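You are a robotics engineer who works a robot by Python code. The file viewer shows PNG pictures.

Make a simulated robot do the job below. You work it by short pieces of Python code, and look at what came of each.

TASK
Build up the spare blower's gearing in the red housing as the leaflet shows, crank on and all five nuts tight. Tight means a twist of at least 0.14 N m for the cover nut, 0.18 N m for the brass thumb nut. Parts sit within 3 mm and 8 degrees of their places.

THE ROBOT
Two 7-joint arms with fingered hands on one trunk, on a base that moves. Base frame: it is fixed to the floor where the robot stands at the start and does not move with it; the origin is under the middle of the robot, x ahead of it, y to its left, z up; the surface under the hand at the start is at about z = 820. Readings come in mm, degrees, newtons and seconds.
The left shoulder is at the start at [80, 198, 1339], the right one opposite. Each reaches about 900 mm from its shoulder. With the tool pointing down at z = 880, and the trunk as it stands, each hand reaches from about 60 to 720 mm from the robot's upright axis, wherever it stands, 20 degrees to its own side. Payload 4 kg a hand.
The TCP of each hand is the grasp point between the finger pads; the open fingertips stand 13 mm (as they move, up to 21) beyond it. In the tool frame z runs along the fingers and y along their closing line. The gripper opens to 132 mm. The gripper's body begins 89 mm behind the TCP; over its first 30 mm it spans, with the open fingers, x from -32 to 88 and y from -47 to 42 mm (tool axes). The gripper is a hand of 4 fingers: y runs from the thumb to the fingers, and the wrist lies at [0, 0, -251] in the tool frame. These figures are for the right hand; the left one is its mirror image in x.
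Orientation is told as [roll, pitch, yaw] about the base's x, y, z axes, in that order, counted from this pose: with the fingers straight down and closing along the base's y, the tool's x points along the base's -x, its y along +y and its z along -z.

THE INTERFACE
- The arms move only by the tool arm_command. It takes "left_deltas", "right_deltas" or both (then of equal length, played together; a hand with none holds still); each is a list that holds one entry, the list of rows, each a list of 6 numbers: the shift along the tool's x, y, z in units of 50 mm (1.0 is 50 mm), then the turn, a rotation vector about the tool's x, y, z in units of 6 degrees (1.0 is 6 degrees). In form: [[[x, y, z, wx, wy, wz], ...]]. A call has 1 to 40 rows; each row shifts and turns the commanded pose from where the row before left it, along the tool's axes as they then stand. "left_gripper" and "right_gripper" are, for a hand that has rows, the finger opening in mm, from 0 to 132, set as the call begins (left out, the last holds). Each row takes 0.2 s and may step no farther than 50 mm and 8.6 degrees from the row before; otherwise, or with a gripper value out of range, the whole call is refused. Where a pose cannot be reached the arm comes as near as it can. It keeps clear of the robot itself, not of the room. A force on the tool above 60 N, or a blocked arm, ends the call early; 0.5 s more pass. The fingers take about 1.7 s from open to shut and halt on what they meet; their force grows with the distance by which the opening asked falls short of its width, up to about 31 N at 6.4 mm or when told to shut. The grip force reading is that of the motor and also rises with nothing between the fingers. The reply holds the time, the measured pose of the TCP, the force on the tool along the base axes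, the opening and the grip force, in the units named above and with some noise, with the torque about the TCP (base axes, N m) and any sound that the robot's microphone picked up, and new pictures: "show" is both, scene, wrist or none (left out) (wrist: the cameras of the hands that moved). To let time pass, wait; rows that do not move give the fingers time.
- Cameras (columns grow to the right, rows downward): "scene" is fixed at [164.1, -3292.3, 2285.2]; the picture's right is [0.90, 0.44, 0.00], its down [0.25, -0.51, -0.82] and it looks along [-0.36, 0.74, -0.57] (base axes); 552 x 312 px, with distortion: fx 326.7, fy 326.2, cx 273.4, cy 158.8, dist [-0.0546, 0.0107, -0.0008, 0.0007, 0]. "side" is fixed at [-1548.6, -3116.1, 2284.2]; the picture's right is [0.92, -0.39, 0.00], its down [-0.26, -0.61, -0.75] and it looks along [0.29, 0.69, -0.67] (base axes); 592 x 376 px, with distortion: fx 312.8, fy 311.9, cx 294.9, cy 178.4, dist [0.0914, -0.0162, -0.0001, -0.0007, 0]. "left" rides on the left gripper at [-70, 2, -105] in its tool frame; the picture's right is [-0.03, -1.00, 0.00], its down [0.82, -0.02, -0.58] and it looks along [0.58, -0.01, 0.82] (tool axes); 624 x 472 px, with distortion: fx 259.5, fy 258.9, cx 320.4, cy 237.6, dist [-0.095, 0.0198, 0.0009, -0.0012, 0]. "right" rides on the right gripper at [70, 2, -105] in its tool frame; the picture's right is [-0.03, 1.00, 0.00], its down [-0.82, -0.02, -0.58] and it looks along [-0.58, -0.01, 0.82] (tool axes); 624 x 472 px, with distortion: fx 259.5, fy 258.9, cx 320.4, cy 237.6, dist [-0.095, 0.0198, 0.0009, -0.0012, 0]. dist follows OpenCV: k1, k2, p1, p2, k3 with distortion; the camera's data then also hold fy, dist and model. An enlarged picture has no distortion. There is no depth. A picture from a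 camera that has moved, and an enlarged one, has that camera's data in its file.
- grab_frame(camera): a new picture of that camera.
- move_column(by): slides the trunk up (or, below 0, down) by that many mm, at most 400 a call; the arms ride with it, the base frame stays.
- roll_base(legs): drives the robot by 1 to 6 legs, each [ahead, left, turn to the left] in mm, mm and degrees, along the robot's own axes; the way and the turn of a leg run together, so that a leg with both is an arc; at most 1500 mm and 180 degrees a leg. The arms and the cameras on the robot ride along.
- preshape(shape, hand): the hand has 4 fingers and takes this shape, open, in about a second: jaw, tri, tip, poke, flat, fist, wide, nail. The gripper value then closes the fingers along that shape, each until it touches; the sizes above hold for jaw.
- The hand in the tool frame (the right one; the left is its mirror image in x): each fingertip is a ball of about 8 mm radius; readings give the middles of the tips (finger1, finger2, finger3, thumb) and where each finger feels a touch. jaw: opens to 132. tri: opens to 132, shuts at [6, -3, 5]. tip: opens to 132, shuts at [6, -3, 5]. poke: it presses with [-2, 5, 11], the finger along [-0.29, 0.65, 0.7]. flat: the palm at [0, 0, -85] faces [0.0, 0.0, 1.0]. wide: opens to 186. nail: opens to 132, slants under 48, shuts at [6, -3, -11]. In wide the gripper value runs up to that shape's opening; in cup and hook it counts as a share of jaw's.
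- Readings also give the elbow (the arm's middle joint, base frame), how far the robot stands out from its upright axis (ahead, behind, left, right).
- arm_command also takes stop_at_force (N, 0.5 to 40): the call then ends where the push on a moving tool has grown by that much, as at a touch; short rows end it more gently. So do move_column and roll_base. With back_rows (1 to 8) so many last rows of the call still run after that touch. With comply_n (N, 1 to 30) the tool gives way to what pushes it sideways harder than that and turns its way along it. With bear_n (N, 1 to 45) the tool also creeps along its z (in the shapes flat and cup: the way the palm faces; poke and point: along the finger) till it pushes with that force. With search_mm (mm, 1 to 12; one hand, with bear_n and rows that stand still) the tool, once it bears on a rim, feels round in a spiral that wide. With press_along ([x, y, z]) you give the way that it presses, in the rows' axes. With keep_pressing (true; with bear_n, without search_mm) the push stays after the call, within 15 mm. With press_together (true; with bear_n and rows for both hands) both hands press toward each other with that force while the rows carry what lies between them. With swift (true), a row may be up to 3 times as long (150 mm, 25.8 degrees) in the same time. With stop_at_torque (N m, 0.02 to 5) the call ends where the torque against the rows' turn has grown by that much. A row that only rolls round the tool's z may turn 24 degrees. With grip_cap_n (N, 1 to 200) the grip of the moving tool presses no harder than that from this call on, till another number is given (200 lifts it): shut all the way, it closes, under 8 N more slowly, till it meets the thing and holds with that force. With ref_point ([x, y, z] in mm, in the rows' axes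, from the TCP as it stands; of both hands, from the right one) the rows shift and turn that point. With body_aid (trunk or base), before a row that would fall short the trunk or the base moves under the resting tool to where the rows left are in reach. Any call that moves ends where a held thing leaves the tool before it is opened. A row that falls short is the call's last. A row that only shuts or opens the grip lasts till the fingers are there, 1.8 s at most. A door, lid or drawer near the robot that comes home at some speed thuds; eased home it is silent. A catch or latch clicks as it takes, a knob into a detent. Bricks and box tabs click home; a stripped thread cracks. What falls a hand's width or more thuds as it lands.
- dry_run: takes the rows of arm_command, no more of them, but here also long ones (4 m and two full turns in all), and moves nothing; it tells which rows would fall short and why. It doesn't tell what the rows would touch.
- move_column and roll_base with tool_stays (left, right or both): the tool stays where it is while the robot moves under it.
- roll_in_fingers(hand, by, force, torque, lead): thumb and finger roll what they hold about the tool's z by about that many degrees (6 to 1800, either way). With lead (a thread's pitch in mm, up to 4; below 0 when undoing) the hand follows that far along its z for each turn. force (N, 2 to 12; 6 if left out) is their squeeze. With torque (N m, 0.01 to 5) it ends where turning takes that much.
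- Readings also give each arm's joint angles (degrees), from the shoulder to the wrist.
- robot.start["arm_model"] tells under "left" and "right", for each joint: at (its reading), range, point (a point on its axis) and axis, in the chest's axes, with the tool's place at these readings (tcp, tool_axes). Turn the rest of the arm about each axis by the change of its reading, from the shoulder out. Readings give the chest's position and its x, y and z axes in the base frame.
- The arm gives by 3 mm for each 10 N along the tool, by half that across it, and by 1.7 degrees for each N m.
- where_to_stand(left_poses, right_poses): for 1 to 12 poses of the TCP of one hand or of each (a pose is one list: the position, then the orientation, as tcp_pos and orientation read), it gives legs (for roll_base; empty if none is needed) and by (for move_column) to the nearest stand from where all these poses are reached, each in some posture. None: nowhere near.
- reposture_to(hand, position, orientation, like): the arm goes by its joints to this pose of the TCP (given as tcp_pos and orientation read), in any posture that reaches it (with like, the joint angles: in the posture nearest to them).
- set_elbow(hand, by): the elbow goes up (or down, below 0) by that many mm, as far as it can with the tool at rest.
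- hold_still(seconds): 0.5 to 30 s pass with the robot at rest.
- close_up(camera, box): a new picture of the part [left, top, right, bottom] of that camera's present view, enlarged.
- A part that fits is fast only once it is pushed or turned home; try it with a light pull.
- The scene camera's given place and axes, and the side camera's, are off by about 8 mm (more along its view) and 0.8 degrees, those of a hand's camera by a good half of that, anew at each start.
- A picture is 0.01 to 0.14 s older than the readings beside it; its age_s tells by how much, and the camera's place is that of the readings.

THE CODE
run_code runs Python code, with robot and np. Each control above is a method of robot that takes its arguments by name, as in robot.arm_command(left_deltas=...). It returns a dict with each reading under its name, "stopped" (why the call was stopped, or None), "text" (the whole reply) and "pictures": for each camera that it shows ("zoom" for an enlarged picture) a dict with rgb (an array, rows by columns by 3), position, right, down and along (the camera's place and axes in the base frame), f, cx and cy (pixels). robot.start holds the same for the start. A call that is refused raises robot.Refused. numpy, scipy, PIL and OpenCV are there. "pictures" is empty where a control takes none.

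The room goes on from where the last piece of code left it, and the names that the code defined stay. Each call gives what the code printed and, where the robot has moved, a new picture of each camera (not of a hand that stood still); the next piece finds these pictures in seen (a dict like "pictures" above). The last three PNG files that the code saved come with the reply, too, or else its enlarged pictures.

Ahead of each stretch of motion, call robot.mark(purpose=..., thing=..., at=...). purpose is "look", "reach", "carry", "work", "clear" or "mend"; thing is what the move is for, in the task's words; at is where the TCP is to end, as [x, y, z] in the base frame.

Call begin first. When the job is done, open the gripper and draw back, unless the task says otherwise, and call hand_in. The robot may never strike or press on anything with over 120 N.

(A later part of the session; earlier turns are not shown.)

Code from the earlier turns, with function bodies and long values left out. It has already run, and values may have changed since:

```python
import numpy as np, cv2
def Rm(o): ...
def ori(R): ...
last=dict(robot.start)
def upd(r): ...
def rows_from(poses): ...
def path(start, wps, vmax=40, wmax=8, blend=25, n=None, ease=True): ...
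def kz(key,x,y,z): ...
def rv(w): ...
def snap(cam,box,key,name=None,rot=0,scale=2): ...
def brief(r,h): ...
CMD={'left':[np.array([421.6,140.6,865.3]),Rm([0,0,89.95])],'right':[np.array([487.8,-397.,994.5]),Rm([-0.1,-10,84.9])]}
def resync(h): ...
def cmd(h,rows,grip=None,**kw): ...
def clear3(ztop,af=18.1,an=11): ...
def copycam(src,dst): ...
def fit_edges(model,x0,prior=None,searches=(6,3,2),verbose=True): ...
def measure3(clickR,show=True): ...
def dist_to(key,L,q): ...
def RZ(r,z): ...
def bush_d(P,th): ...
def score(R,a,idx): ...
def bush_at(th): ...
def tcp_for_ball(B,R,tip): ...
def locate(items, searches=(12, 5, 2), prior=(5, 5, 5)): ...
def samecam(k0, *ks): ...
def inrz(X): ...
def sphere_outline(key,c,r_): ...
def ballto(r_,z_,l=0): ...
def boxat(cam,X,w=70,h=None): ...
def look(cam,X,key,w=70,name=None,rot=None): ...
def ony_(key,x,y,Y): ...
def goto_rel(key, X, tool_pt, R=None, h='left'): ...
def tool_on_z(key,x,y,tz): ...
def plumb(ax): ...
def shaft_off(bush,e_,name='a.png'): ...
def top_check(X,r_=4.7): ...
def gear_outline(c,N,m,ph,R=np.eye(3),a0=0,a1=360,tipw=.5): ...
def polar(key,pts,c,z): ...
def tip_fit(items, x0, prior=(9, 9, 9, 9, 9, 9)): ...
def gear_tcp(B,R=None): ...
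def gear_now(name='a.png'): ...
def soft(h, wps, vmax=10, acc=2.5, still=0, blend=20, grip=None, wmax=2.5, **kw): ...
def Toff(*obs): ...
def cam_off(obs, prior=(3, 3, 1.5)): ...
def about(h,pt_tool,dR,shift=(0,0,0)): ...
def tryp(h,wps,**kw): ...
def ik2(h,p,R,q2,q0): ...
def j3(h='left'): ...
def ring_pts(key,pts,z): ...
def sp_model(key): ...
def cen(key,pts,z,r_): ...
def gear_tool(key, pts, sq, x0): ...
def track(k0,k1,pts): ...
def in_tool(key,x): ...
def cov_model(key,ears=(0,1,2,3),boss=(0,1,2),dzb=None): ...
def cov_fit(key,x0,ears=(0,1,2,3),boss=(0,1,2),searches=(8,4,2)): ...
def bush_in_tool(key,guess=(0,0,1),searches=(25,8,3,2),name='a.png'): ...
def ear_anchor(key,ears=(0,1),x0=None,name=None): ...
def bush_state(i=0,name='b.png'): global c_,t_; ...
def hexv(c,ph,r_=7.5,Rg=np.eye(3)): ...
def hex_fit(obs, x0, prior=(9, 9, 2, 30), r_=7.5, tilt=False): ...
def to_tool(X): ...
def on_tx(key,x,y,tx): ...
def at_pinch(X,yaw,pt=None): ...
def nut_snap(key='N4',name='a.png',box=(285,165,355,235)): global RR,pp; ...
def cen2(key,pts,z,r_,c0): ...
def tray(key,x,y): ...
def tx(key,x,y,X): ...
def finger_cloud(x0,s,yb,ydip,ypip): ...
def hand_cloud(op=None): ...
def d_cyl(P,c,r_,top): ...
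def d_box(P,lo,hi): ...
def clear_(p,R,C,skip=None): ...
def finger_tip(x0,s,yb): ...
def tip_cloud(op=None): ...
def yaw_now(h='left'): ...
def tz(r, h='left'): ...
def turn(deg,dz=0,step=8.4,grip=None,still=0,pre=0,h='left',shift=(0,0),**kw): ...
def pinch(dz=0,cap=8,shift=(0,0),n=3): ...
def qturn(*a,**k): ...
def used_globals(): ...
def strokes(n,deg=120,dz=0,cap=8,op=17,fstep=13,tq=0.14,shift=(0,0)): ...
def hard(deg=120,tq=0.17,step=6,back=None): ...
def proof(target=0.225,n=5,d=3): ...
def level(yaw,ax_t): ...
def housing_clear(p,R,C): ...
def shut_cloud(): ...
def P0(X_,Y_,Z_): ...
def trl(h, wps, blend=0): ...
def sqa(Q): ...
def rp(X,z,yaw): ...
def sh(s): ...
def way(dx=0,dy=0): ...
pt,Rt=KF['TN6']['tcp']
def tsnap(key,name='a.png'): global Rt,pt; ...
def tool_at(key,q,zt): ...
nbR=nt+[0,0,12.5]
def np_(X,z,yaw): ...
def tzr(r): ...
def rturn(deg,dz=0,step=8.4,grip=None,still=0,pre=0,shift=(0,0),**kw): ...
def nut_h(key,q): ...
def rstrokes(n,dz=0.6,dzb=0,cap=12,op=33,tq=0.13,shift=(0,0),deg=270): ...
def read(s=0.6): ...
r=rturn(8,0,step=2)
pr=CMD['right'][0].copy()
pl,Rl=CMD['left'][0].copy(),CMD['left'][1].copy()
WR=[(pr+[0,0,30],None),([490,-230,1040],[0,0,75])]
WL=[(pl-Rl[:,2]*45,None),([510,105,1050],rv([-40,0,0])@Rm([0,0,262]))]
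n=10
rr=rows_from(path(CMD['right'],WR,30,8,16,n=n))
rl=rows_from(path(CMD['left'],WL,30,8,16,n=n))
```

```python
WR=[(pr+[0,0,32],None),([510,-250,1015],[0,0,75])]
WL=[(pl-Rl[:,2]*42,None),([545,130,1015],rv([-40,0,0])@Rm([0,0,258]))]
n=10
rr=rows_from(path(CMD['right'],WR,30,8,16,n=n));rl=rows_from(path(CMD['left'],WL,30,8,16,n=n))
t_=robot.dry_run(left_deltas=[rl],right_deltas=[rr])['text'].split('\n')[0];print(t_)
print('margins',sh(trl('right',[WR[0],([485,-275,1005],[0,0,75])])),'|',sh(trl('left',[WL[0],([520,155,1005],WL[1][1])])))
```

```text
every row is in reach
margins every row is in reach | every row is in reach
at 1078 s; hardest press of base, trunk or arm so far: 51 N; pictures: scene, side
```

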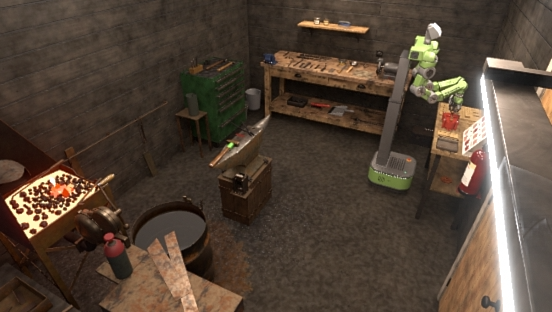

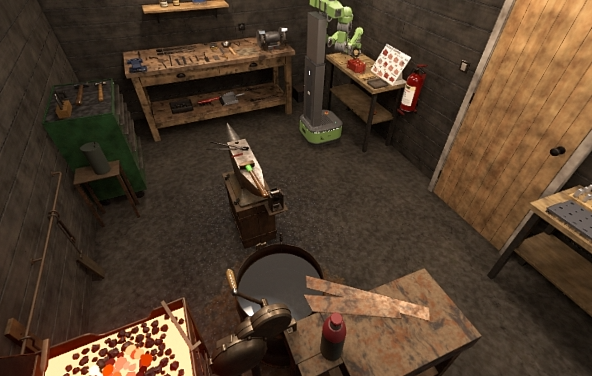

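```python
robot.mark(purpose='clear',thing='brass thumb nut and crank',at=[510,-250,1015])
r=cmd('right',[[0.]*6],grip=50)
r=cmd('left',[[0.]*6],grip=58)
print(r.get('left_touch'),r.get('right_touch'))
r=cmd('right',rr,left_deltas=[rl]);brief(r,'left');resync('left');resync('right')
look('right',[458,-100,915],'F1',200,'a.png')
look('left',[458,-70,925],'F2',170,'b.png')
```

```text
t 1080.1 stop: None | right [467.7, -78.2, 942.0] [0.0, -0.2, 51.8] F [-0.2, -0.1, 0.2] T [-0.03, 0.01, 0.01] w 49.8 gf 0.1
   > left_mean force: [0.65, -0.71, -0.29]
   > left_touch: [[-18.3, 12.0, 3.3], -, -, [-18.1, -13.0, 4.6]]
   > right_mean force: [-0.72, 0.25, -0.19]
   > hardest press of base, trunk or arm so far: 51 N
   > stops so far: 4
   cmd [467.69 -78.61 938.05] [ 0.   0.  52.1] cam [467.88 -78.95 941.79] tips [[18.5, 33.3, 5.4], [-18.4, 33.2, 4.9], [-17.8, -32.4, 5.0], [18.0, -33.1, 4.9]]
t 1080.9 stop: None | left [459.7, 39.0, 954.9] [1.8, -45.1, -92.4] F [0.6, -0.3, 0.3] T [0.02, -0.02, -0.02] w 57.6 gf 0.0
   > left_mean force: [-0.01, 0.12, 0.0]
   > right_mean force: [0.07, 0.0, -0.12]
   > hardest press of base, trunk or arm so far: 51 N
   > stops so far: 4
   cmd [460.77  37.77 956.8 ] [  1.5  -44.98 -92.12] cam [459.71  39.45 956.73] tips [[-18.1, 37.3, 5.1], [17.3, 36.7, 5.7], [18.1, -36.4, 5.4], [-17.7, -37.6, 5.2]]
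None None
t 1083.4 stop: None | right [508.8, -249.9, 1017.8] [0.1, -0.3, 74.5] F [-0.1, 0.1, 0.9] T [0.0, -0.01, -0.03] w 49.8 gf 0.0
   > hardest press of base, trunk or arm so far: 51 N
   > stops so far: 4
   cmd [ 510. -250. 1015.] [ 0.  0. 75.] cam [ 509.39 -251.17 1018.83] tips [[18.5, 33.3, 5.4], [-18.4, 33.2, 4.9], [-17.8, -32.4, 5.0], [18.0, -33.1, 4.9]]
t 1083.4 stop: None | left [545.8, 132.1, 1014.4] [10.2, -39.1, -105.8] F [-0.4, -0.7, 1.4] T [-0.01, 0.0, -0.02] w 58.0 gf 0.1
   > hardest press of base, trunk or arm so far: 51 N
   > stops so far: 4
at 1083 s; hardest press of base, trunk or arm so far: 51 N; pictures: scene, right, left, side, a.png, b.png
```

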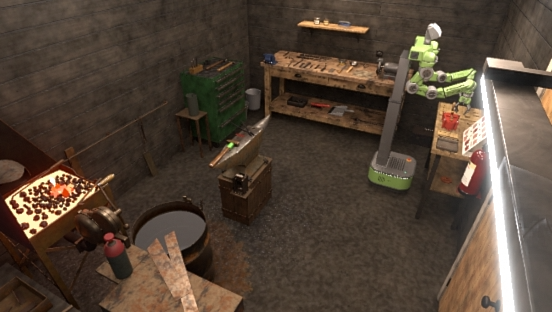

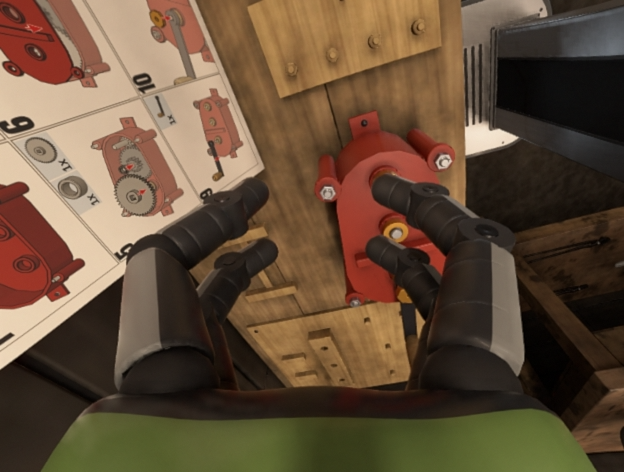

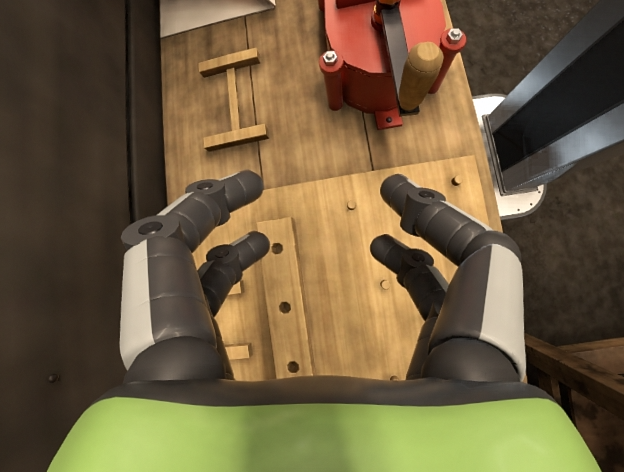

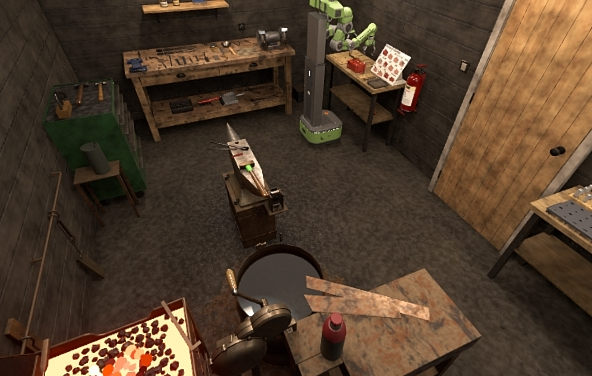

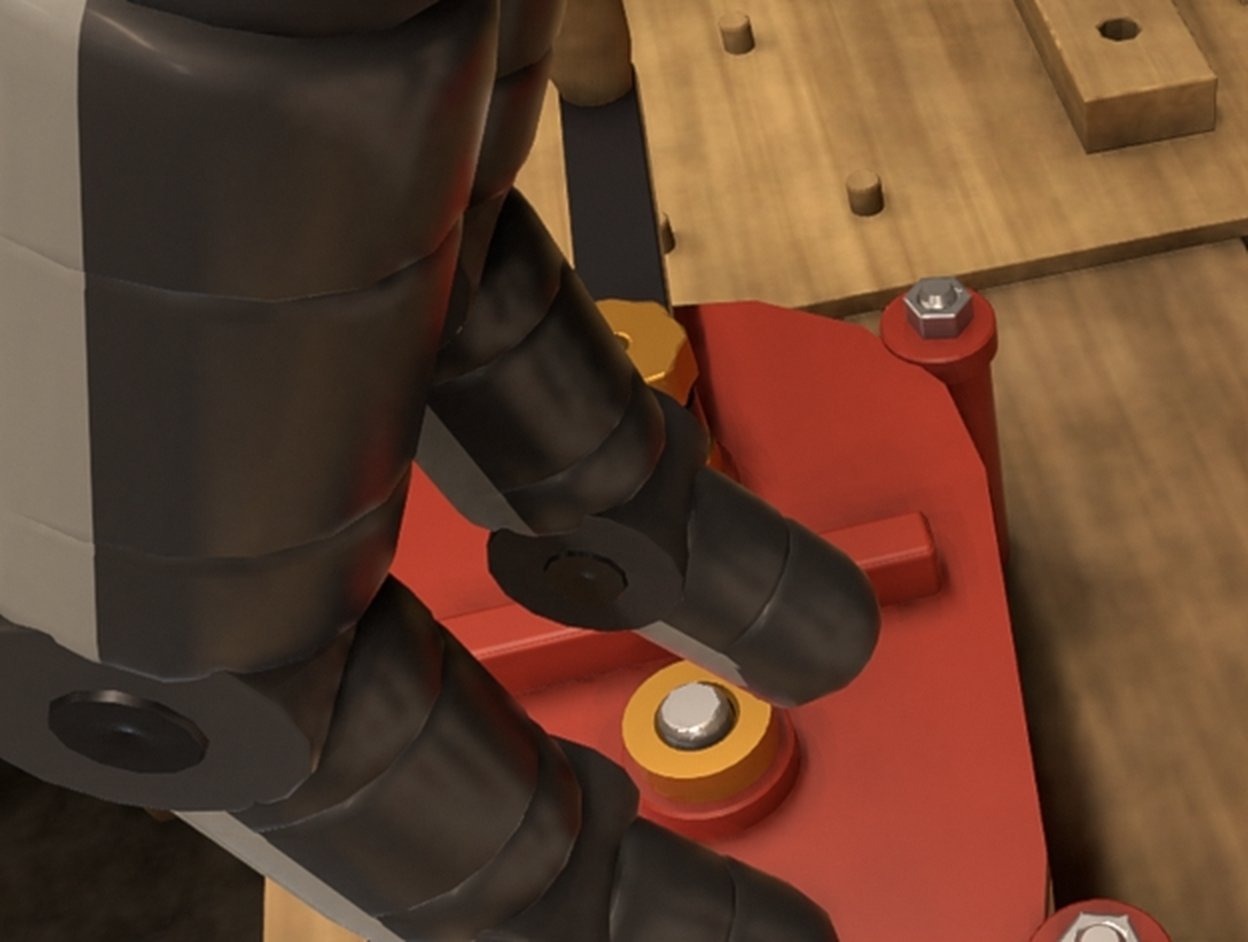

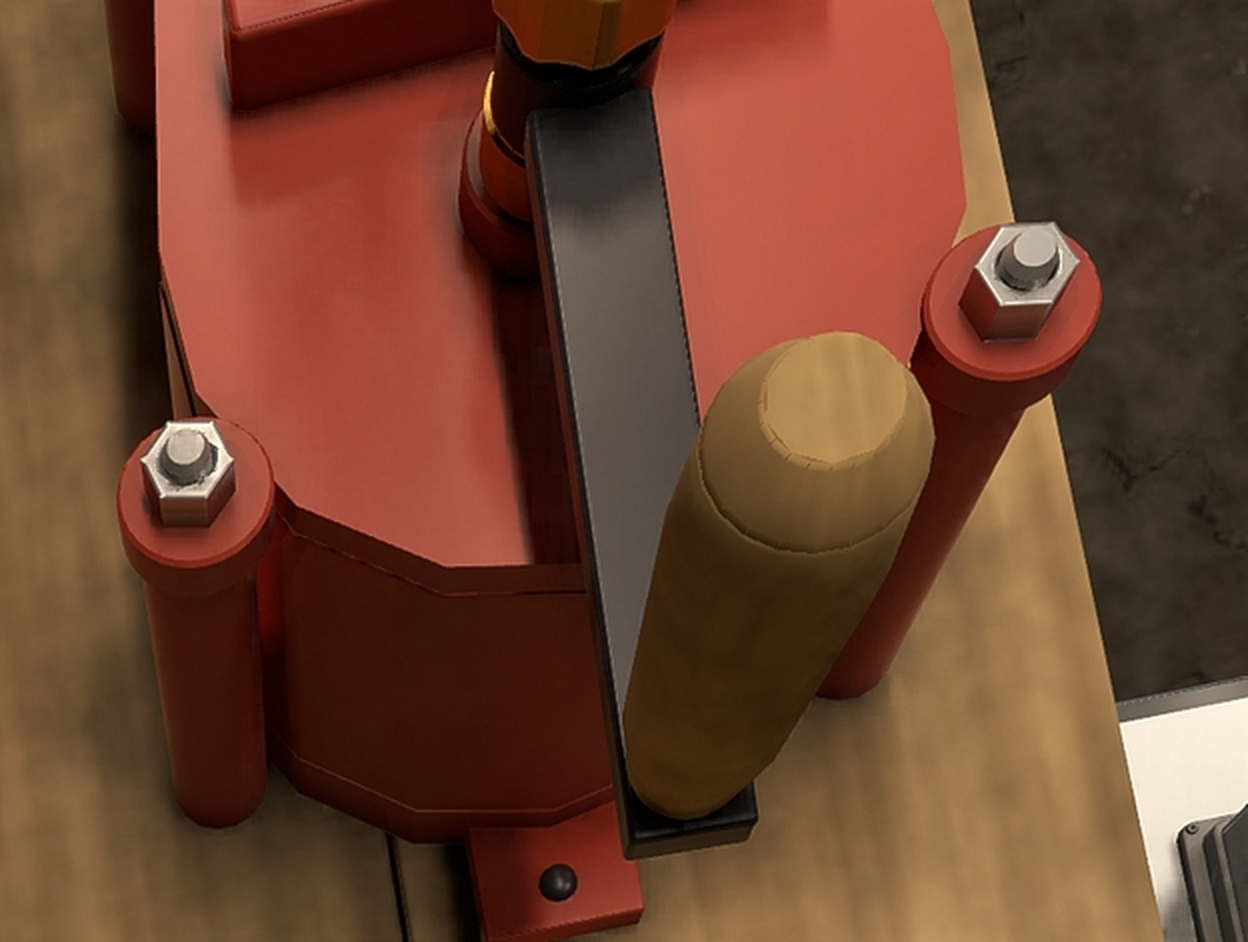

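```python
a,b=kz('F2',590,105,926),kz('F2',690,830,926);d=b-a;print('crank direction',np.degrees(np.arctan2(d[1],d[0])).round(1))
print(last['left_wrist_force'],last['right_wrist_force'])
snap('scene',[415,85,505,175],'F3','a.png')
snap('side',[325,25,425,115],'F4','b.png')
snap('right',[310,105,470,225],'F5','c.png',rot=180)
```

```text
crank direction 87.7
[-0.4, -0.7, 1.4] [-0.1, 0.1, 0.9]
at 1083 s; hardest press of base, trunk or arm so far: 51 N; pictures: a.png, b.png, c.png
```

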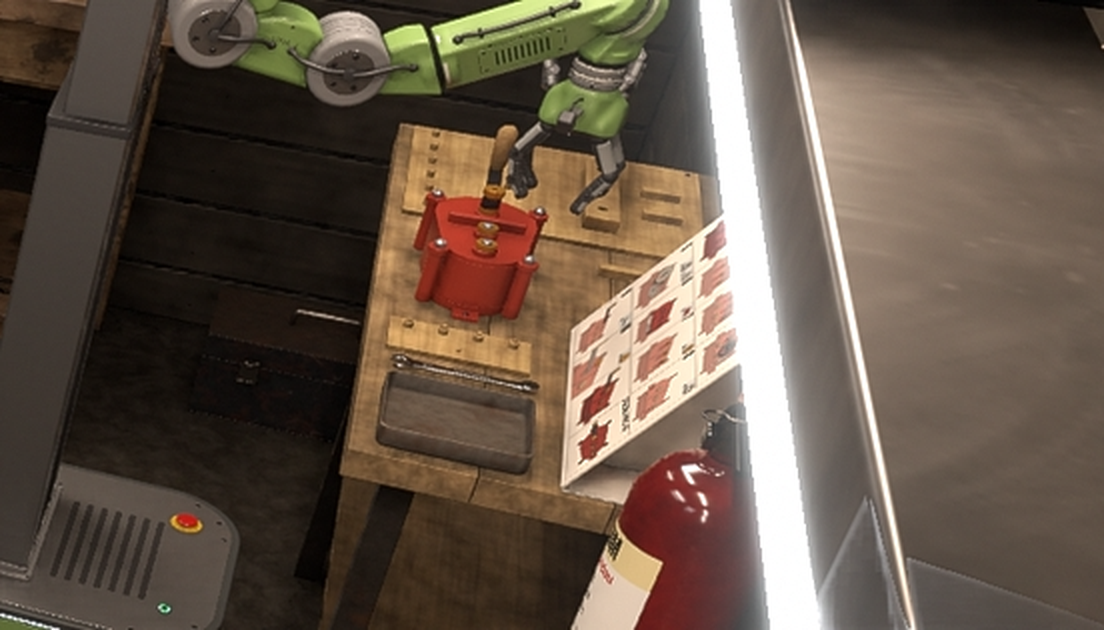

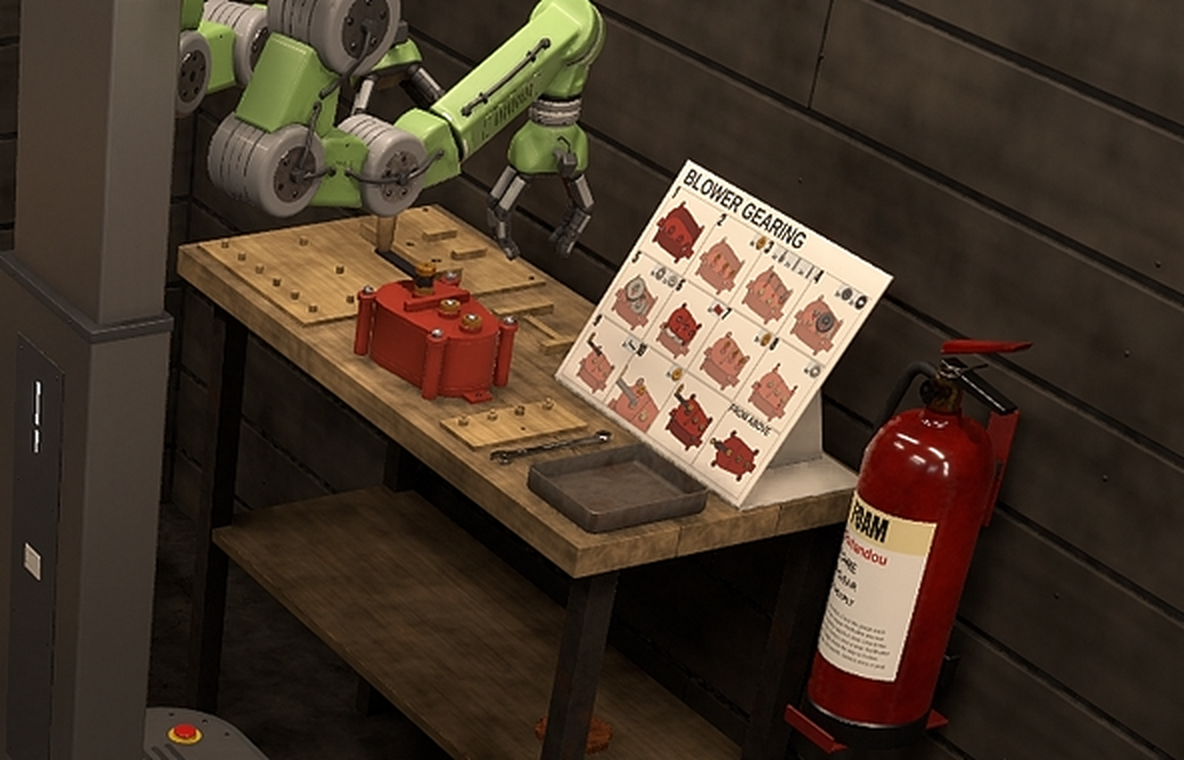

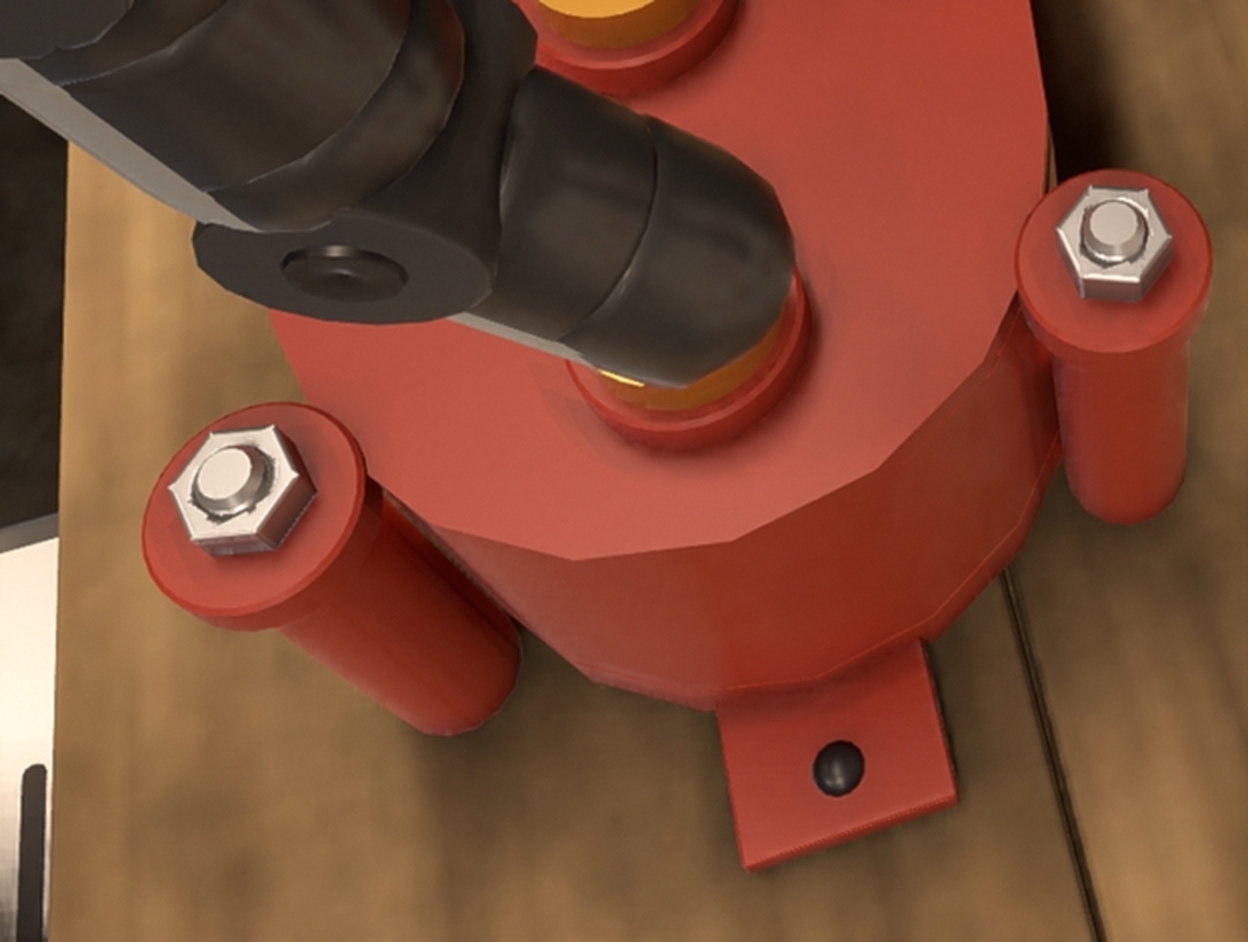

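Request:
hand_in()

```text
Handed in.
```

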